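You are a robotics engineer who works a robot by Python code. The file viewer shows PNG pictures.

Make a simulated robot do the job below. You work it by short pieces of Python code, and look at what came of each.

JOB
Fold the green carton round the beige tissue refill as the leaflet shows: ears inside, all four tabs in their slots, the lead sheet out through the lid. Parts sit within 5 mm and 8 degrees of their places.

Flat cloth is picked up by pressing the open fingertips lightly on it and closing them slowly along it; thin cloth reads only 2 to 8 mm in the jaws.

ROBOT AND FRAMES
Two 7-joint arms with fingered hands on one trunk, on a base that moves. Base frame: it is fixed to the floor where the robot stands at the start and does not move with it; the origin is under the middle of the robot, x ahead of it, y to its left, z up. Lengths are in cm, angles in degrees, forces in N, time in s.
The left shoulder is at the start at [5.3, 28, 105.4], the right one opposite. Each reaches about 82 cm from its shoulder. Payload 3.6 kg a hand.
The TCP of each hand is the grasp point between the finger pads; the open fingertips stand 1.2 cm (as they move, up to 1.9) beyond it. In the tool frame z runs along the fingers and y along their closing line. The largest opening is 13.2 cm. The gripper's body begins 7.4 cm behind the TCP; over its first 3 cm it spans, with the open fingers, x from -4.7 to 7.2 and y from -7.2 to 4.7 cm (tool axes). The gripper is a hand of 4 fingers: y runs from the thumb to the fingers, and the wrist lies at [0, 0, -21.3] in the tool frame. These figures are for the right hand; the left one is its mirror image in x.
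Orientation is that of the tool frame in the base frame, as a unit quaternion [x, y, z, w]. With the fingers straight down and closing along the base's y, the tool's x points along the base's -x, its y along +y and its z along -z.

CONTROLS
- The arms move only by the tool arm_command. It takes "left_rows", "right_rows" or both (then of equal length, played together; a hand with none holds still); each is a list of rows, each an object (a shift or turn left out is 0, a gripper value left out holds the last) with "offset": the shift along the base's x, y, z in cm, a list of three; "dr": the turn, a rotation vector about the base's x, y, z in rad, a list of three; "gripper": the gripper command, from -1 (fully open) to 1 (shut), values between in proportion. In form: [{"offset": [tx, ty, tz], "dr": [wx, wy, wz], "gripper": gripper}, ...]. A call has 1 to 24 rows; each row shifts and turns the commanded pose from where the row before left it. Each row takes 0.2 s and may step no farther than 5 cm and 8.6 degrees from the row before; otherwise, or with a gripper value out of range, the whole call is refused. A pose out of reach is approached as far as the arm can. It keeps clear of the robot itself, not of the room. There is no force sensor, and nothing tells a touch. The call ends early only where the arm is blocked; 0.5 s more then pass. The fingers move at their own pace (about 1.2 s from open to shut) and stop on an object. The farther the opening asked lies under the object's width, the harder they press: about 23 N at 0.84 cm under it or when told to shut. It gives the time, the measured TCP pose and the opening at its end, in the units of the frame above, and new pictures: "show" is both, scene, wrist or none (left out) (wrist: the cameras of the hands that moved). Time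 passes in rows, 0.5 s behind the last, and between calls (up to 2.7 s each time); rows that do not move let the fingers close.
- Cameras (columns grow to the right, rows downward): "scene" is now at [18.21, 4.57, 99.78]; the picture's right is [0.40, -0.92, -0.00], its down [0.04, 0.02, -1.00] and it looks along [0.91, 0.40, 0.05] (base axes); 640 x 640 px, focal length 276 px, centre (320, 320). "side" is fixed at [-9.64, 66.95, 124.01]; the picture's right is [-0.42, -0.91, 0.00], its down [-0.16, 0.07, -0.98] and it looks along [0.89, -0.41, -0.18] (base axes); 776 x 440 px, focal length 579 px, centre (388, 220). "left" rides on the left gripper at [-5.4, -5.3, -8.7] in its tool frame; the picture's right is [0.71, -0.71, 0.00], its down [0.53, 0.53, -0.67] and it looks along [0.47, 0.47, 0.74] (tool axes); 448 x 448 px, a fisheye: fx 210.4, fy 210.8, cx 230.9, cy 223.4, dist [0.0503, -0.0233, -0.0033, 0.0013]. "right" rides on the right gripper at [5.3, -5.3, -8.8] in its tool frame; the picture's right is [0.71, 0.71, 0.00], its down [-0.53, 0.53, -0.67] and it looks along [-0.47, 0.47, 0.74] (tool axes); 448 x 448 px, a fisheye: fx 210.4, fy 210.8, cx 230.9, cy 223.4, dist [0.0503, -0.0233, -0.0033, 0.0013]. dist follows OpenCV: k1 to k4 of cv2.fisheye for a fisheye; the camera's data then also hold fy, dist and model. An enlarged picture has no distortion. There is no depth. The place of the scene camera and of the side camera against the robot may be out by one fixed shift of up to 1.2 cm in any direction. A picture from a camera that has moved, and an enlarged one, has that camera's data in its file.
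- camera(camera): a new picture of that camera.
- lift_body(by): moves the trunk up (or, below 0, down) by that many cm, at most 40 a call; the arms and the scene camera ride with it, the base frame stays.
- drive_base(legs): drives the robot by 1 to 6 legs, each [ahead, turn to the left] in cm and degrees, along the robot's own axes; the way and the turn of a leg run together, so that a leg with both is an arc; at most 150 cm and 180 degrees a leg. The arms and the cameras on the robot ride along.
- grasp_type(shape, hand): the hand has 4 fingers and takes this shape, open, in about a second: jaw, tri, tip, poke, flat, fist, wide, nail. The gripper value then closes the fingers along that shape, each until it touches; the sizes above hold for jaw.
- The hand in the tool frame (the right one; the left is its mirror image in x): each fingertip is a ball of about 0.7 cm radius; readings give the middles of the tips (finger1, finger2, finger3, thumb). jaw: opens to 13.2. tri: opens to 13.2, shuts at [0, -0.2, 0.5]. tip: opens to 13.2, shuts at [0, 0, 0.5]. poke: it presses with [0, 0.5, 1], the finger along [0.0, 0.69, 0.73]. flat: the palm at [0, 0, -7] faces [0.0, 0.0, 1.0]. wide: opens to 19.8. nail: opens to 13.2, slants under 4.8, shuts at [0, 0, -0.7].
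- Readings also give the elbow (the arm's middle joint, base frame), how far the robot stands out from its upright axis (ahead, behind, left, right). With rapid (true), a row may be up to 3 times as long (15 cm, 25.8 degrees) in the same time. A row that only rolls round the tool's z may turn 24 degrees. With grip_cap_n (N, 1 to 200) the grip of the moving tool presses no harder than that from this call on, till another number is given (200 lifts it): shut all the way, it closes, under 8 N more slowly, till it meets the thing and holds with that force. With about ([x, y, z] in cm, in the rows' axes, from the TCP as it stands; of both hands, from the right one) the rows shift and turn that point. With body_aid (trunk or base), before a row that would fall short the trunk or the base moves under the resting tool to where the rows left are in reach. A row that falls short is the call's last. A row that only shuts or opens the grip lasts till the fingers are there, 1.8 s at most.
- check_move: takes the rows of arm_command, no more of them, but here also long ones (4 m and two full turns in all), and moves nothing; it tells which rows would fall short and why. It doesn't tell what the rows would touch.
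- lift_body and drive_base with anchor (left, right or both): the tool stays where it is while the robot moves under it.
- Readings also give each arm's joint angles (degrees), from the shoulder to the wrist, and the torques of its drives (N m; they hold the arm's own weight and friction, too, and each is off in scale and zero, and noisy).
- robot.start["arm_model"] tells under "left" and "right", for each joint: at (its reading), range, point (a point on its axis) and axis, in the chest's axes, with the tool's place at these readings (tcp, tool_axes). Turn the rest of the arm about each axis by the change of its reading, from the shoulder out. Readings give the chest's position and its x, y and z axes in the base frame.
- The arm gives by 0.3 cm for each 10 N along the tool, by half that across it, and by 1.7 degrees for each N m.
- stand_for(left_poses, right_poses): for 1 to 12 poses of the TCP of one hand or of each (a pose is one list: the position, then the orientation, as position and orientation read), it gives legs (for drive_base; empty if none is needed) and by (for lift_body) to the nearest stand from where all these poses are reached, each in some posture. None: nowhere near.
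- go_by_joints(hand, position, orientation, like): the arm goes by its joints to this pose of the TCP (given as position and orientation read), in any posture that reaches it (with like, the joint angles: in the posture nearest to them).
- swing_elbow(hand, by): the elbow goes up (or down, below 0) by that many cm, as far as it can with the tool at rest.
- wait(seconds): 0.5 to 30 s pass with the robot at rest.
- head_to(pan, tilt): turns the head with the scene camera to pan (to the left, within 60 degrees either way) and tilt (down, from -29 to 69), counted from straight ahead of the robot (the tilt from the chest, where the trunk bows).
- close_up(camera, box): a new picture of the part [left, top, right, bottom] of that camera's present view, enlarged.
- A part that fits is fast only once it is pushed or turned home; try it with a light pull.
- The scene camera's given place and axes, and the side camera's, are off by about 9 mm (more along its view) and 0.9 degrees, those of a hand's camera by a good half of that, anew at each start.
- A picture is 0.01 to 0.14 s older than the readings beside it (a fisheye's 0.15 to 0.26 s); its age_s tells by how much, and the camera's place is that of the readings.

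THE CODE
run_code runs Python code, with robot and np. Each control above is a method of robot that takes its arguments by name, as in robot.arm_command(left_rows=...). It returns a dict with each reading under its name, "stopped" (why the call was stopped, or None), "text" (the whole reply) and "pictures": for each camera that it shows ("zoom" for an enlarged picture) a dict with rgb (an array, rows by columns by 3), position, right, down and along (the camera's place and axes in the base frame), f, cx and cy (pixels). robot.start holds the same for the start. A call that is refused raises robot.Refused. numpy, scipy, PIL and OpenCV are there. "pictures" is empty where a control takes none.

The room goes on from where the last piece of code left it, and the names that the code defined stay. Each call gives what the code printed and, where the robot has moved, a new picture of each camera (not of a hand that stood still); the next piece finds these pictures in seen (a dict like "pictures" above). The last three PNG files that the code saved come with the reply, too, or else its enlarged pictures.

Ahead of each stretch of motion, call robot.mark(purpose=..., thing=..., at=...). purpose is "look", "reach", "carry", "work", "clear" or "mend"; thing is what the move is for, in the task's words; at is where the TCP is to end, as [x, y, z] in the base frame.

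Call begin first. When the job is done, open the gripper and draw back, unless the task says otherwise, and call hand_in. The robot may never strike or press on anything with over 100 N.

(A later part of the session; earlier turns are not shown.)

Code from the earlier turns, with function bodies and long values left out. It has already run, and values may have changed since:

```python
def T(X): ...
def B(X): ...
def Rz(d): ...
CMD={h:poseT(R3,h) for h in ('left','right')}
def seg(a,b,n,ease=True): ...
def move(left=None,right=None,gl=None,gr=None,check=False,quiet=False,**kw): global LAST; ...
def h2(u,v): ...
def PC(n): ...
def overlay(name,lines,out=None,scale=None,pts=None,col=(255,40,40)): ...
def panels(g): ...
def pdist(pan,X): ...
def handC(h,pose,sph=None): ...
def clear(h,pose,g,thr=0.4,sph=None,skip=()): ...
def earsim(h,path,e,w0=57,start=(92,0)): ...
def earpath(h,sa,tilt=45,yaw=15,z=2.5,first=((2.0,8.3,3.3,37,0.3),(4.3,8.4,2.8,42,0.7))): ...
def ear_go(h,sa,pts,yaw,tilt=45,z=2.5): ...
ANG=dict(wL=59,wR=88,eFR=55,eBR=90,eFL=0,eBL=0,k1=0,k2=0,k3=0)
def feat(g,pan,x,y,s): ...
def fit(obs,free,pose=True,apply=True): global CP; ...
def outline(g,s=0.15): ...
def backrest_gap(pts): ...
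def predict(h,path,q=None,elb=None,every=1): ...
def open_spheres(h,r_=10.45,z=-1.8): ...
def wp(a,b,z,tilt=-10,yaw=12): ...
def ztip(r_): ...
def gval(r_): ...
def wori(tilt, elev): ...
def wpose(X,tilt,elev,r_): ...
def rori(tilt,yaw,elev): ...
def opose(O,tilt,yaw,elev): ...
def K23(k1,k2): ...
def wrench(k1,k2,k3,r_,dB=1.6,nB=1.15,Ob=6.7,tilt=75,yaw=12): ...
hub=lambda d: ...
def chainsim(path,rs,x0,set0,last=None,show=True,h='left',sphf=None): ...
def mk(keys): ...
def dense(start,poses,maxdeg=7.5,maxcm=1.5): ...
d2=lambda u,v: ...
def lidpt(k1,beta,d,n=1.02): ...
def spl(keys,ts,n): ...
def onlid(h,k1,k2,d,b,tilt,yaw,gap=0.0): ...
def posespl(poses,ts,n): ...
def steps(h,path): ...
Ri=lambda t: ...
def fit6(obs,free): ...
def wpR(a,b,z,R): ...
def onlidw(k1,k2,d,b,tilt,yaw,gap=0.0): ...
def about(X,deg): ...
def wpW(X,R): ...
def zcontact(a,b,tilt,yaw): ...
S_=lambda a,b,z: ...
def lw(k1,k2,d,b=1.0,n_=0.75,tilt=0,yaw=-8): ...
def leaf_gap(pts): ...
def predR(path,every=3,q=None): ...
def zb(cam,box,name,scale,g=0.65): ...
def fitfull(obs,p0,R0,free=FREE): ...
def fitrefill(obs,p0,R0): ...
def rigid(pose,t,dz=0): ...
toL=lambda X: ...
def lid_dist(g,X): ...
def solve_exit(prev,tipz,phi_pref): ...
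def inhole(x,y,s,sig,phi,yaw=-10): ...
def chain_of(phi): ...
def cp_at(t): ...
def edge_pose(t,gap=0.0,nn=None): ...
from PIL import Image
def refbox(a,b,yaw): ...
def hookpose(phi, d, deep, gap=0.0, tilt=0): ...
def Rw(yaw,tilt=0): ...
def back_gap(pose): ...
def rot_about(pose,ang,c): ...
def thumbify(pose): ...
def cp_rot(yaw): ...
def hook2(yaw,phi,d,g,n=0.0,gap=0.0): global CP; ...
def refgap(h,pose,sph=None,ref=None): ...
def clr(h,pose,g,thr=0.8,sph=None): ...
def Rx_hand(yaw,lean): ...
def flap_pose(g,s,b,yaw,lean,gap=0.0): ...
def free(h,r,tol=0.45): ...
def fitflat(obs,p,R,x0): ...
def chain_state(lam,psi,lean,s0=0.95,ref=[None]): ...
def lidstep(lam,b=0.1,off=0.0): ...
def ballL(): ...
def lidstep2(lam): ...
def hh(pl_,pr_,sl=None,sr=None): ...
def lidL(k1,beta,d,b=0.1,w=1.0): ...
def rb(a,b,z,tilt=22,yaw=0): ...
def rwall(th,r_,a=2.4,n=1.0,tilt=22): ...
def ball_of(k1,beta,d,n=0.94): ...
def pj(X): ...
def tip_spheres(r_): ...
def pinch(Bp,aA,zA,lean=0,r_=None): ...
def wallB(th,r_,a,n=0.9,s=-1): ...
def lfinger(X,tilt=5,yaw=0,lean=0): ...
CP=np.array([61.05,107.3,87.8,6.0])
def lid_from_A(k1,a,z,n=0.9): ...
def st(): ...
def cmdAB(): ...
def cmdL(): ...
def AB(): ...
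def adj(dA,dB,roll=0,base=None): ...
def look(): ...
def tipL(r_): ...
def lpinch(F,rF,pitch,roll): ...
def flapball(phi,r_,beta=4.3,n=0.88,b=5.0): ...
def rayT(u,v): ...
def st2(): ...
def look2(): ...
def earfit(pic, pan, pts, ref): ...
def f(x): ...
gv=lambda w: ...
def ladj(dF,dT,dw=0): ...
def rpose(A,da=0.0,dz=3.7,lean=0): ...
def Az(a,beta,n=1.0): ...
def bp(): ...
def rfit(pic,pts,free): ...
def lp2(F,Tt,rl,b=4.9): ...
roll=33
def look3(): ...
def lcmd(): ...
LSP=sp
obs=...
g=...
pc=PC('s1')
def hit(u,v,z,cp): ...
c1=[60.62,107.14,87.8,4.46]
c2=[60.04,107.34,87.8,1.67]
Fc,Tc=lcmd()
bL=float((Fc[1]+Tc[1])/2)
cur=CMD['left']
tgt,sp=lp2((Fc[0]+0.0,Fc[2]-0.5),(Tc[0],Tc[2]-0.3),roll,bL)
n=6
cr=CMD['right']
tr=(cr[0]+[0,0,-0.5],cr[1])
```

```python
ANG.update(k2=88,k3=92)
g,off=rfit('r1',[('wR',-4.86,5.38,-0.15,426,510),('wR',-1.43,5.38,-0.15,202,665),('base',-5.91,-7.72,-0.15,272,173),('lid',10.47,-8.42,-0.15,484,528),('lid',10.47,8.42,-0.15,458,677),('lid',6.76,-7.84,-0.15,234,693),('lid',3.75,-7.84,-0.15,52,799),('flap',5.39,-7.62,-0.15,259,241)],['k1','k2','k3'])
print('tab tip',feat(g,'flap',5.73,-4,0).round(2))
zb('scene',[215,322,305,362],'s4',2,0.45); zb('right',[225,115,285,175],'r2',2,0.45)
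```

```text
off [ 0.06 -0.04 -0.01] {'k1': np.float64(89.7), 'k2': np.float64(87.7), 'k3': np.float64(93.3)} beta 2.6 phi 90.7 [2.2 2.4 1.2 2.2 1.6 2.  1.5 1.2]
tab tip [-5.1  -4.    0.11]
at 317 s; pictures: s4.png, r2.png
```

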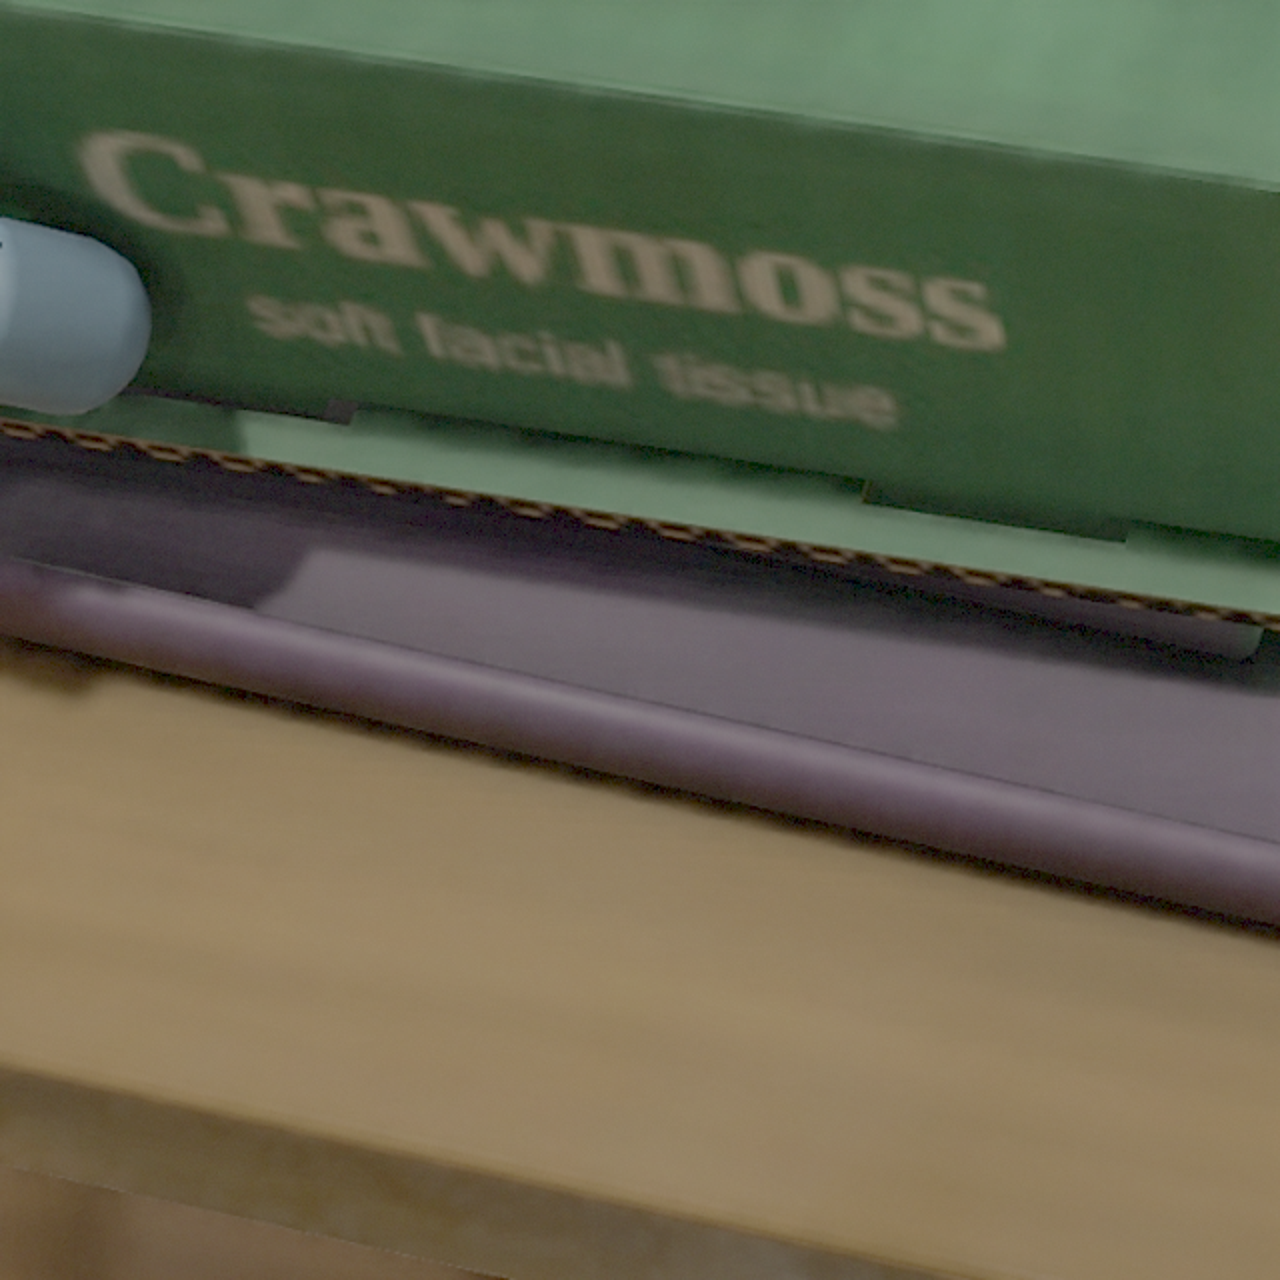

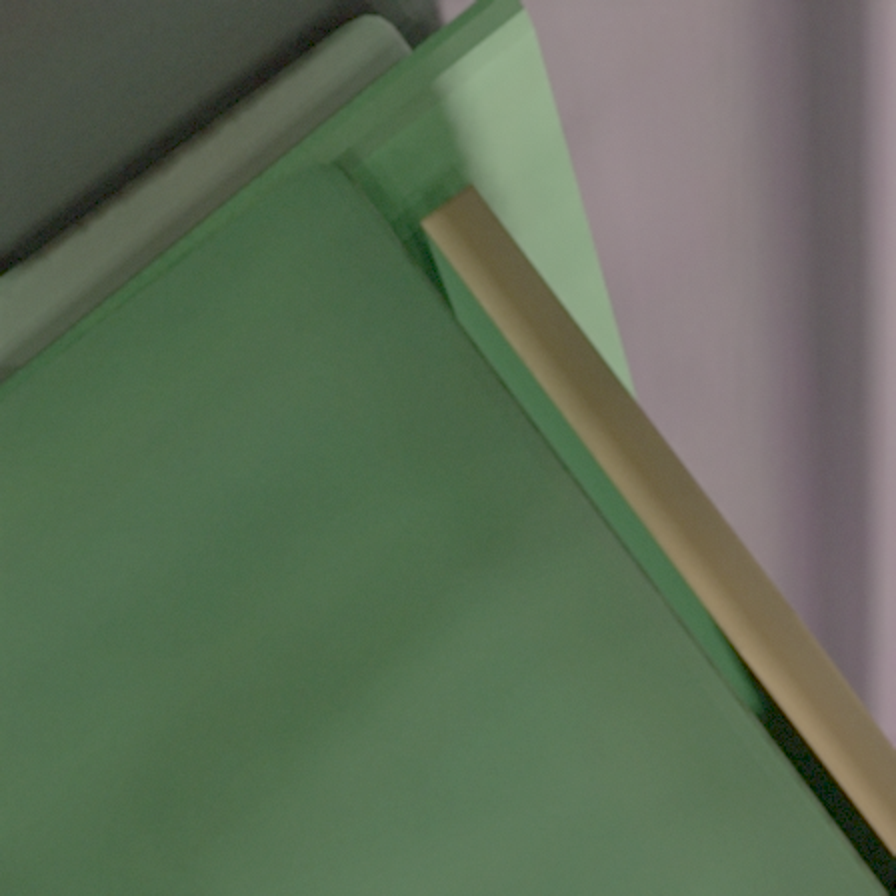

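```python
Fc,Tc=lcmd()
cur=CMD['left']; tgt,sp=lp2((Fc[0]-0.03,Fc[2]-0.3),(Tc[0],Tc[2]-0.05),roll-1,bL); print(sp,LSP)
n=6; cr=CMD['right']; tr=(cr[0]+[0,0,-0.52],cr[1])
robot.mark(purpose='work',thing='lid of the carton (press home, front tabs into the base slots)',at=list(B(tr[0])))
r=move(seg(cur,tgt,n),seg(cr,tr,n)); st2(); look3(); zb('scene',[205,285,325,365],'s4',2,0.45); Image.open('l1.png').save('l1.png'); Image.open('r1.png').save('r1.png')
```

```text
11.927019745099779 11.82607289001721
t 318.4 stopped None chest z 134.74
left [ 59.42 112.57  91.63] err [-0.24 -0.3   0.04] [0.09 0.06 0.03] w 11.6 elbow [ 41.25 143.   126.63] j [52.5, 59.5, -91.9, 103.6, -115.2, 20.5, 59.4]
right [58.99 98.53 92.59] err [ 0.09 -0.26  0.51] [0.57 0.1  0.13] w 4.43 elbow [ 53.93  66.35 128.35] j [78.7, 15.0, -114.9, 67.5, -20.9, 28.2, 89.0]
A [-2.04 -6.45  6.4 ] B [ -0.88 -10.7    2.56] | F [-5.83  4.71  1.7 ] TH [5.64 4.67 4.91] in [-1.23 -1.58  7.25] out [ 0.9  11.28 -0.34]
[[9.7, 0.04, -0.94], [0.0, 3.01, 0.49], [-9.46, -0.06, -0.77], [-0.06, -2.83, 0.49]] [[-7.58, 0.03, 0.38], [0.0, 5.95, 0.62], [7.5, 0.01, 0.48], [0.01, -5.96, 0.68]]
at 318 s; pictures: scene, side, s4.png, l1.png, r1.png
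```

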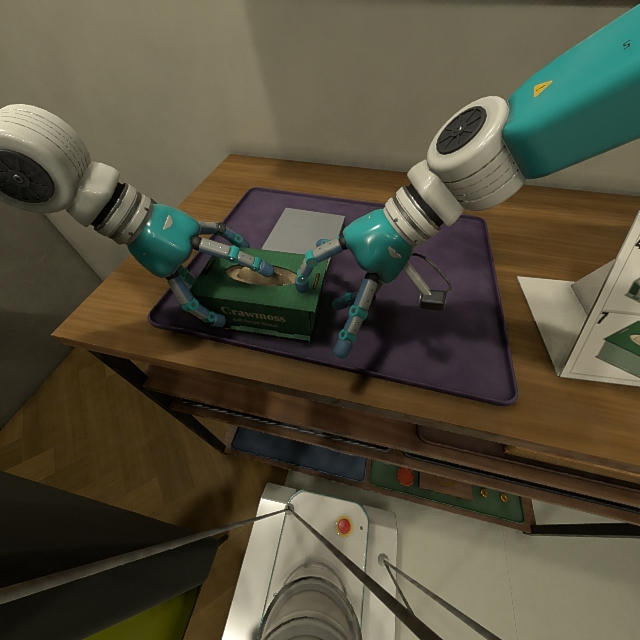

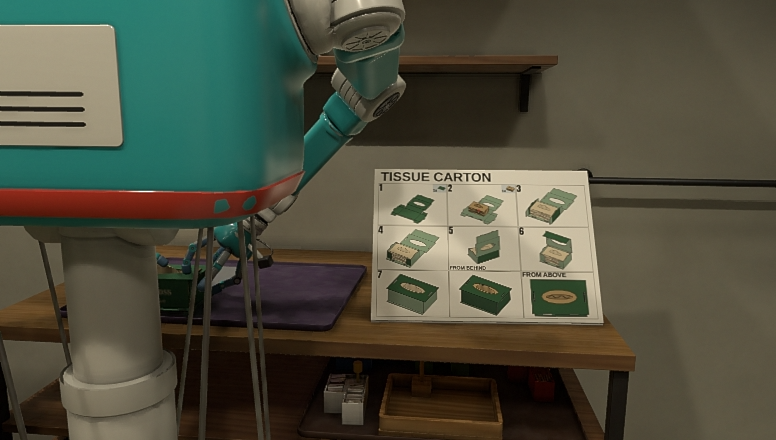

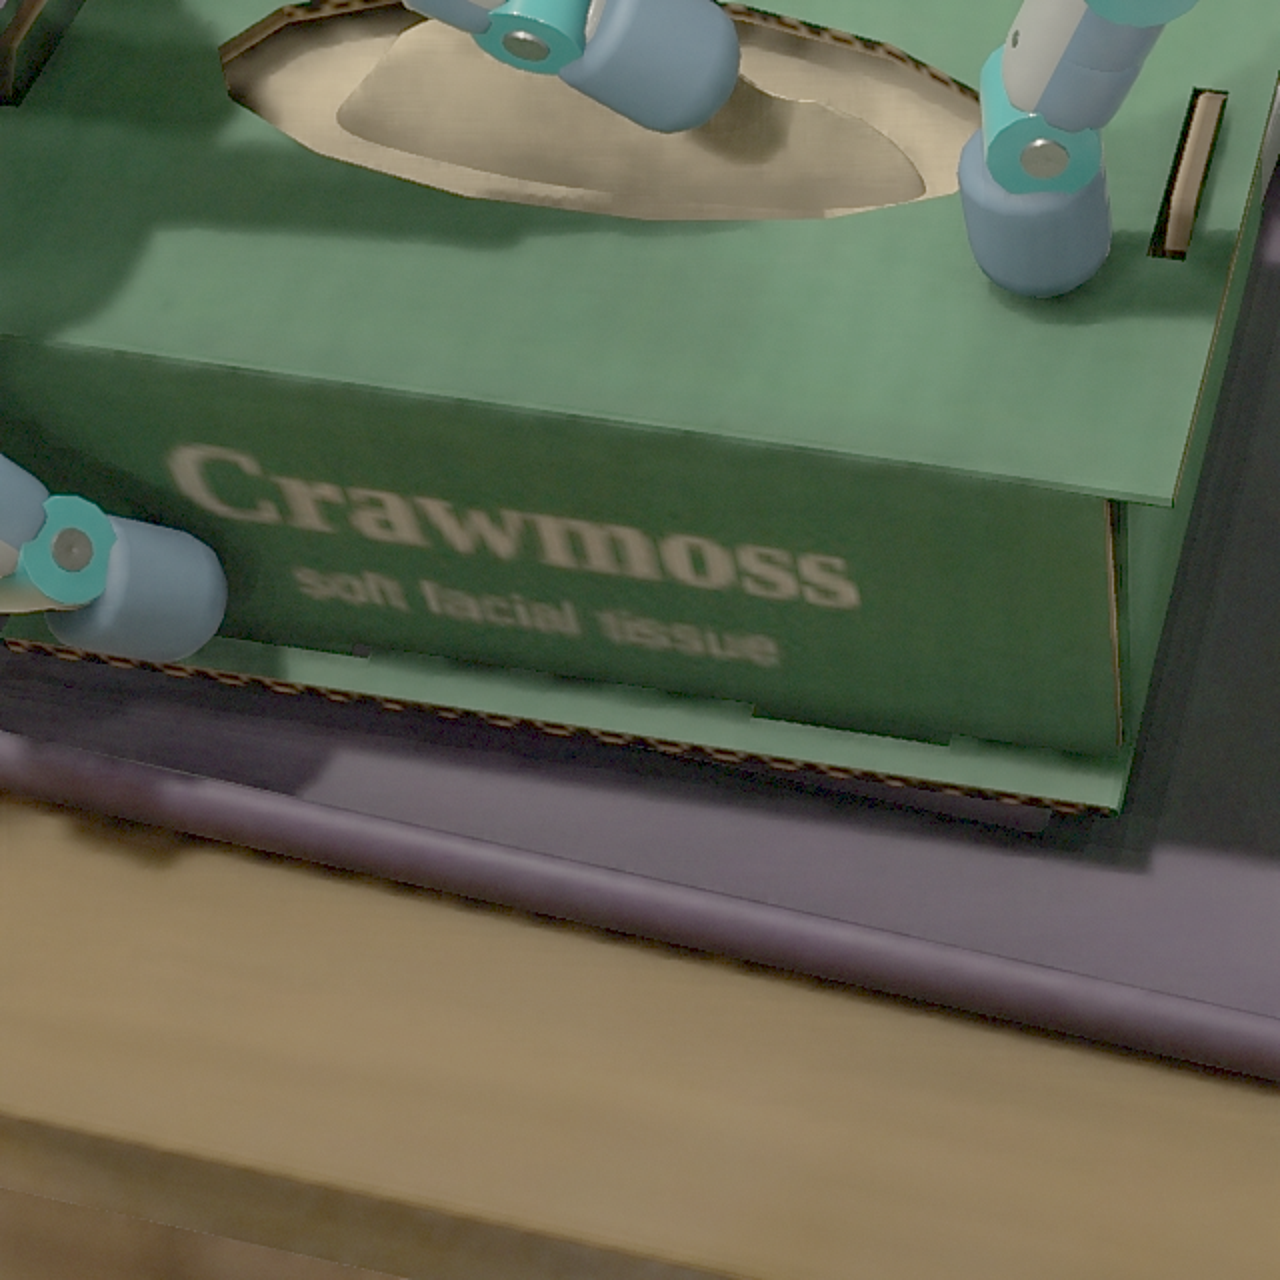

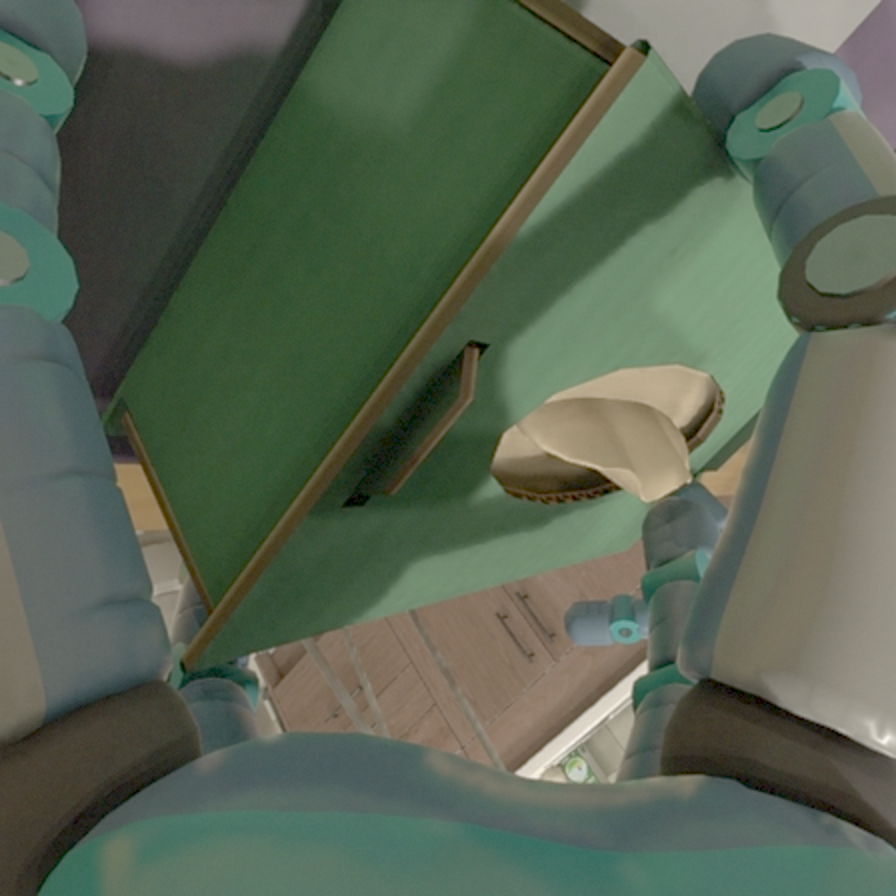

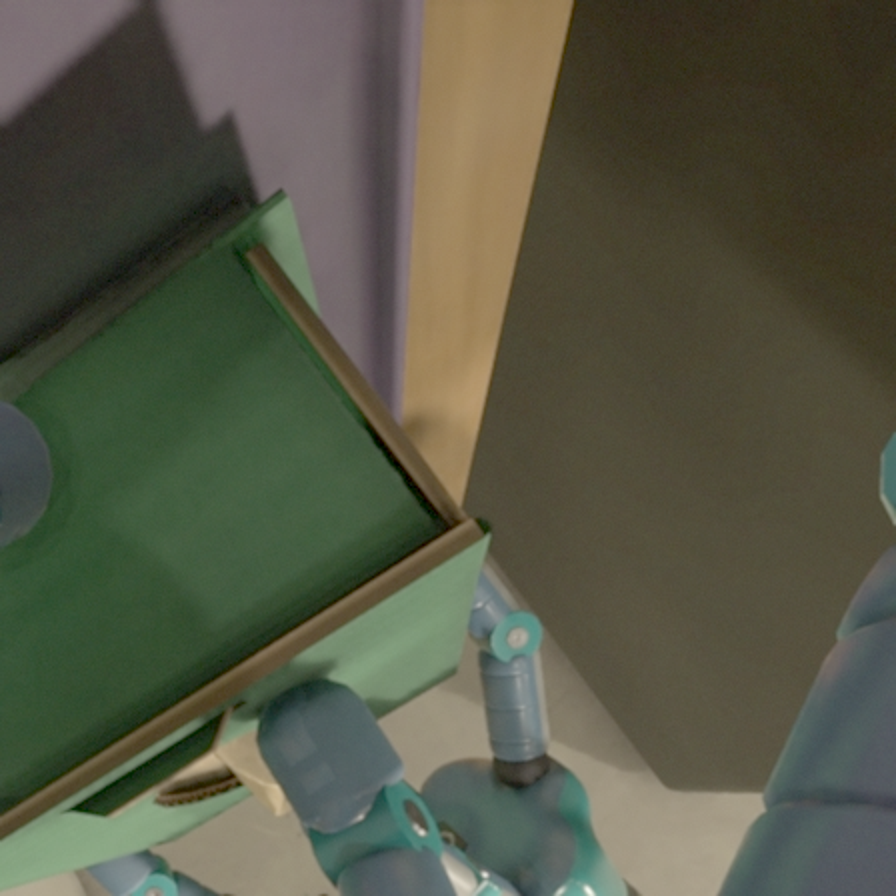

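```python
ANG.update(k2=89,k3=91)
g,off=rfit('r1',[('wR',-0.92,6.2,-0.15,214,746),('wR',0.92,6.2,-0.15,106,812),('base',-5.91,-7.72,-0.15,283,188),('lid',10.47,-8.42,-0.15,488,532),('lid',10.47,8.42,-0.15,458,672),('lid',6.76,-7.84,-0.15,242,703),('lid',3.75,-7.84,-0.15,65,810),('flap',5.39,-7.62,-0.15,262,244)],['k1','k2','k3'])
print('tab tip',feat(g,'flap',5.73,-4,0).round(2))
zb('scene',[255,318,325,352],'s4',2,0.45); zb('right',[228,120,283,175],'r2',2,0.45); zb('left',[130,200,190,260],'l2',2,0.4)
```

```text
off [ 0.06 -0.01  0.18] {'k1': np.float64(89.9), 'k2': np.float64(88.7), 'k3': np.float64(92.2)} beta 1.5 phi 90.7 [0.7 1.4 1.3 2.3 1.  3.  3.  0.1]
tab tip [-5.11 -4.   -0.08]
at 318 s; pictures: s4.png, r2.png, l2.png
```

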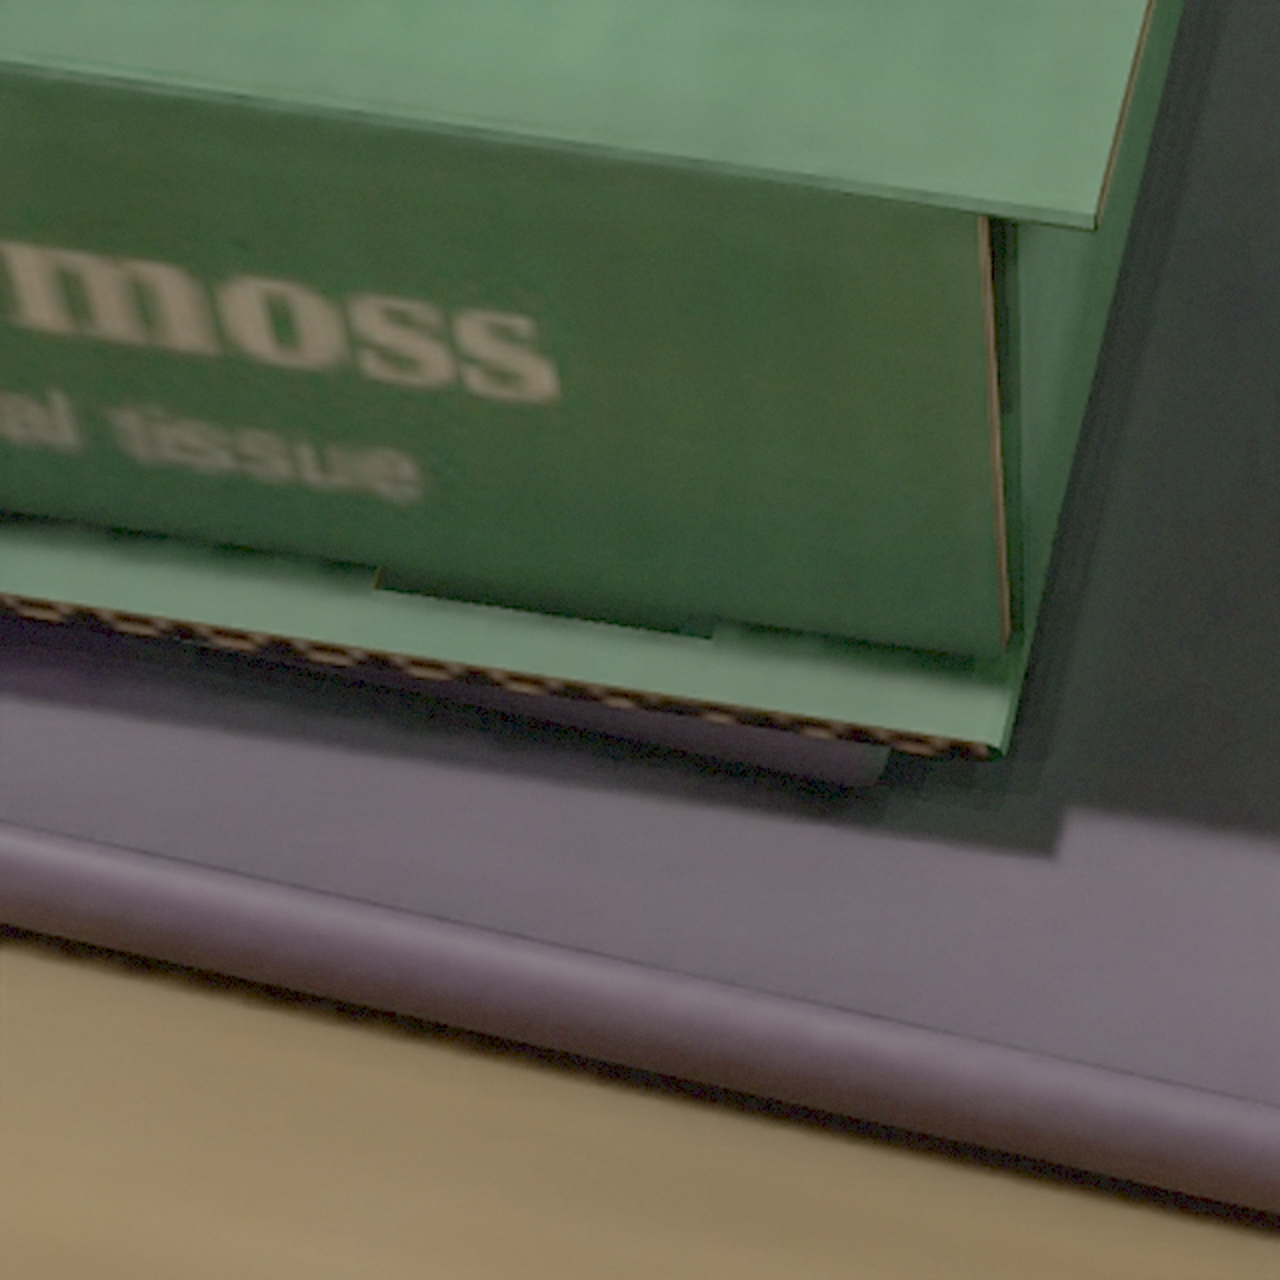

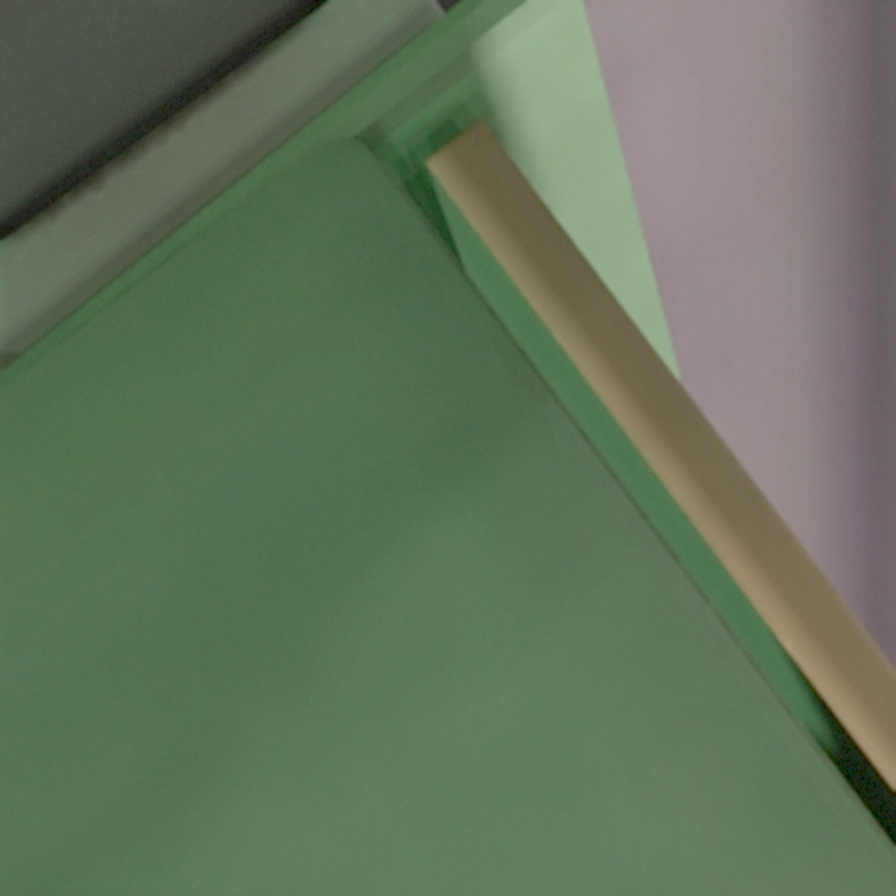

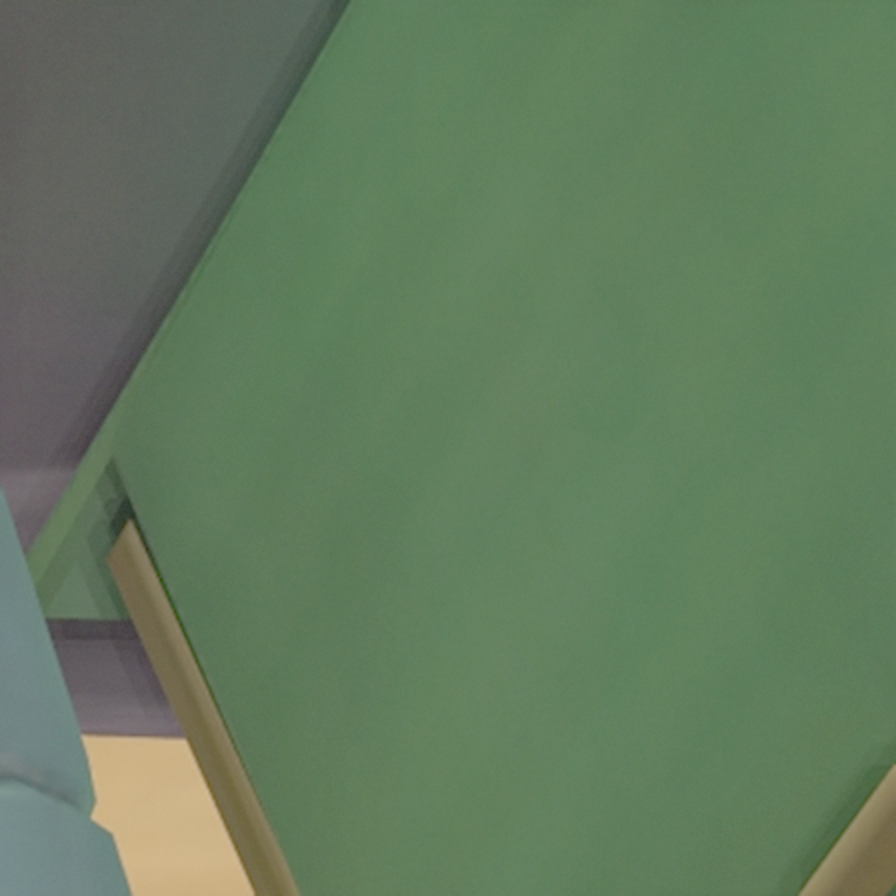

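```python
cur=CMD['left']; LSP+=0.4
r=move([cur]*3,None,gl=[gv(LSP-1.4),None,None]); st2()
def look4():
    zb('scene',[205,285,325,365],'s4',2,0.45); zb('right',[200,100,370,270],'r1',2,0.5); zb('right',[228,120,283,175],'r2',2,0.45)
look4()
```

```text
t 319.1 stopped None chest z 134.74
left [ 59.41 112.58  91.63] err [-0.25 -0.29  0.04] [ 0.09  0.2  -0.07] w 11.6 elbow [ 41.25 143.   126.63] j [52.5, 59.5, -91.9, 103.6, -115.1, 20.5, 59.4]
right [58.98 98.56 92.59] err [ 0.08 -0.23  0.51] [0.67 0.15 0.13] w 4.42 elbow [ 54.14  66.33 128.38] j [78.7, 14.9, -114.9, 67.5, -20.9, 28.2, 89.0]
A [-2.05 -6.42  6.4 ] B [ -0.89 -10.66   2.56] | F [-5.84  4.73  1.71] TH [5.64 4.67 4.89] in [-1.24 -1.57  7.25] out [ 0.9  11.28 -0.34]
[[9.7, 0.04, -0.94], [0.0, 3.01, 0.49], [-9.46, -0.06, -0.77], [-0.06, -2.83, 0.49]] [[-7.58, 0.03, 0.38], [0.0, 5.95, 0.62], [7.5, 0.01, 0.48], [0.01, -5.96, 0.68]]
at 319 s; pictures: scene, side, s4.png, r1.png, r2.png
```

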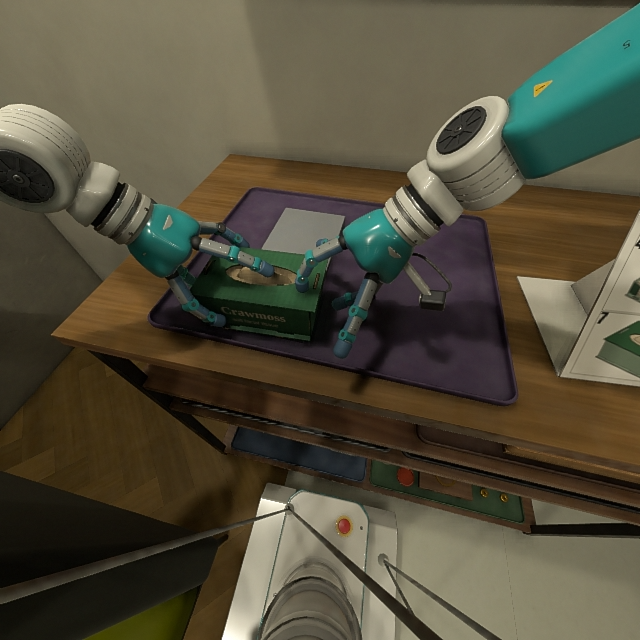

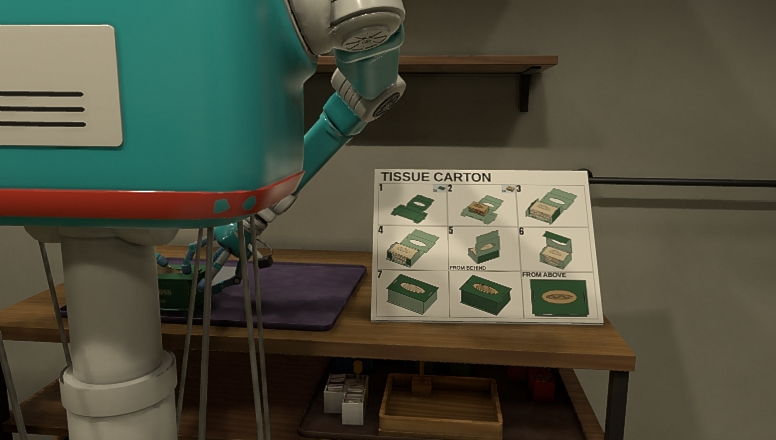

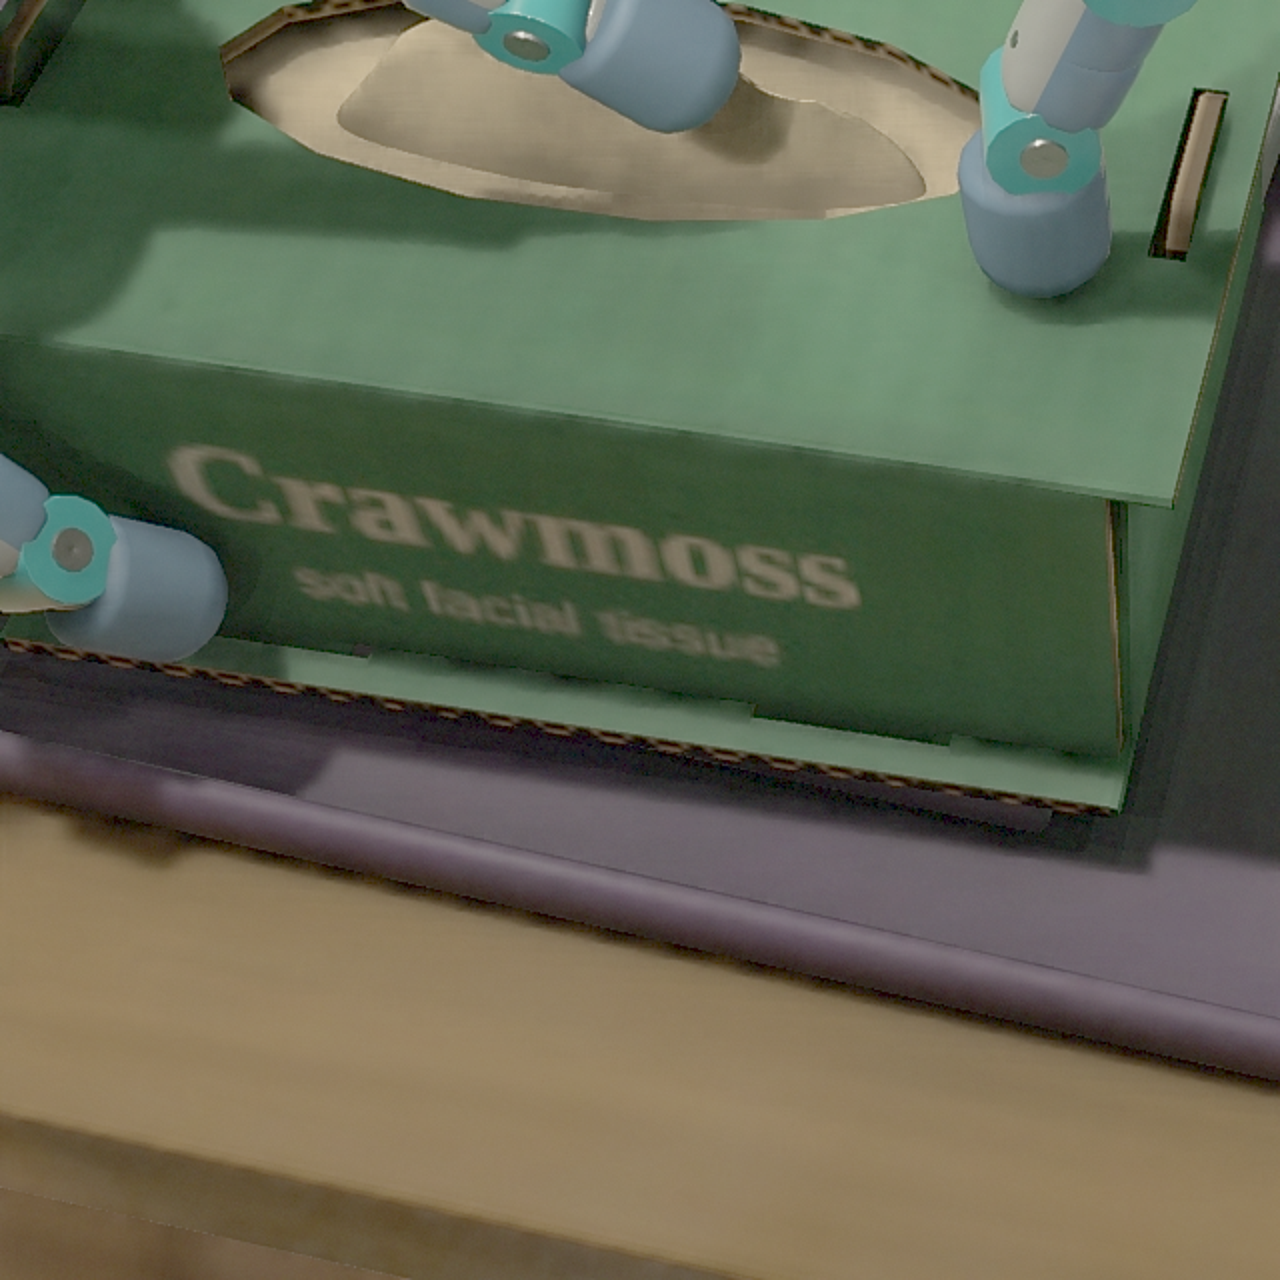

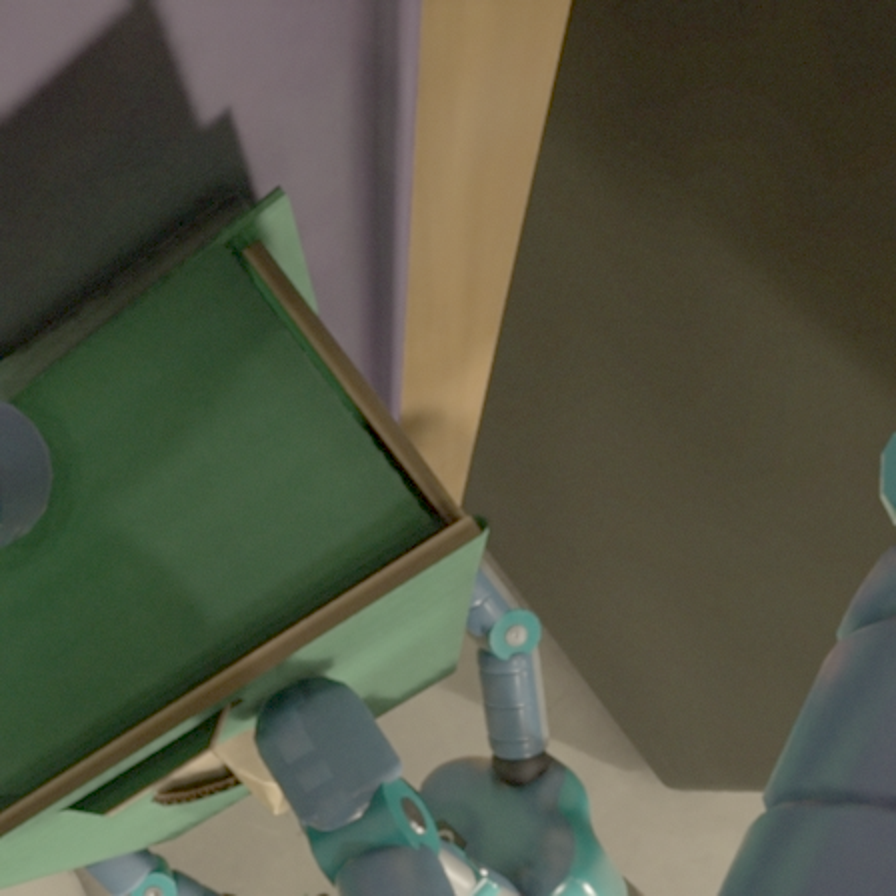

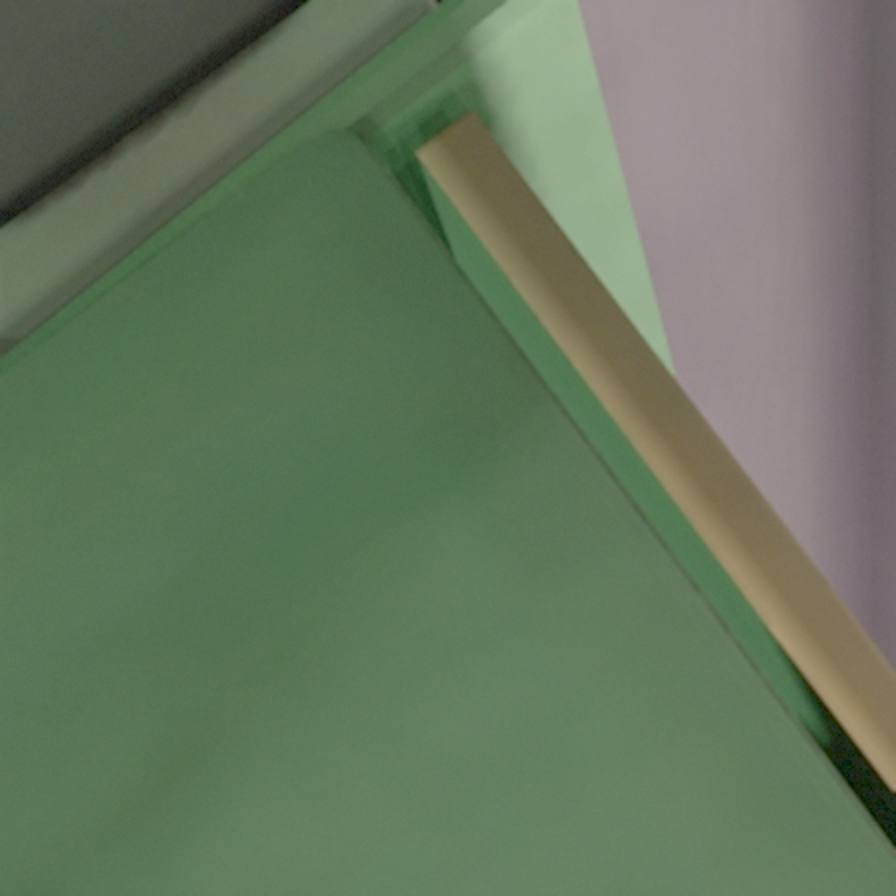

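```python
cur=CMD['left']
r=move([cur]*4,None,gl=[gv(11.2),None,None,None],grip_cap_n=3); LSP=11.2+1.4; st2(); look4()
```

```text
t 320.6 stopped None chest z 134.74
left [ 59.5  112.74  91.61] err [-0.16 -0.13  0.02] [ 0.01 -0.17 -0.08] w 11.2 elbow [ 41.2  143.12 126.13] j [52.2, 59.3, -91.6, 103.5, -115.9, 20.5, 59.7]
right [59.09 98.57 92.71] err [ 0.19 -0.22  0.63] [0.76 0.19 0.13] w 4.34 elbow [ 53.77  66.46 128.3 ] j [78.6, 14.9, -114.7, 67.4, -20.9, 28.3, 88.9]
A [-1.85 -6.52  6.48] B [ -0.78 -10.66   2.67] | F [-5.89  4.9   1.69] TH [5.77 4.94 5.08] in [-1.45 -1.96  8.21] out [ 1.1  12.47 -0.38]
[[9.7, 0.04, -0.94], [-0.06, 2.89, 0.45], [-9.46, -0.06, -0.77], [-0.06, -2.83, 0.49]] [[-8.48, -0.03, -0.15], [0.03, 6.1, 0.55], [8.51, 0.02, -0.09], [-0.01, -6.04, 0.49]]
at 321 s; pictures: scene, left, side, s4.png, r1.png, r2.png
```

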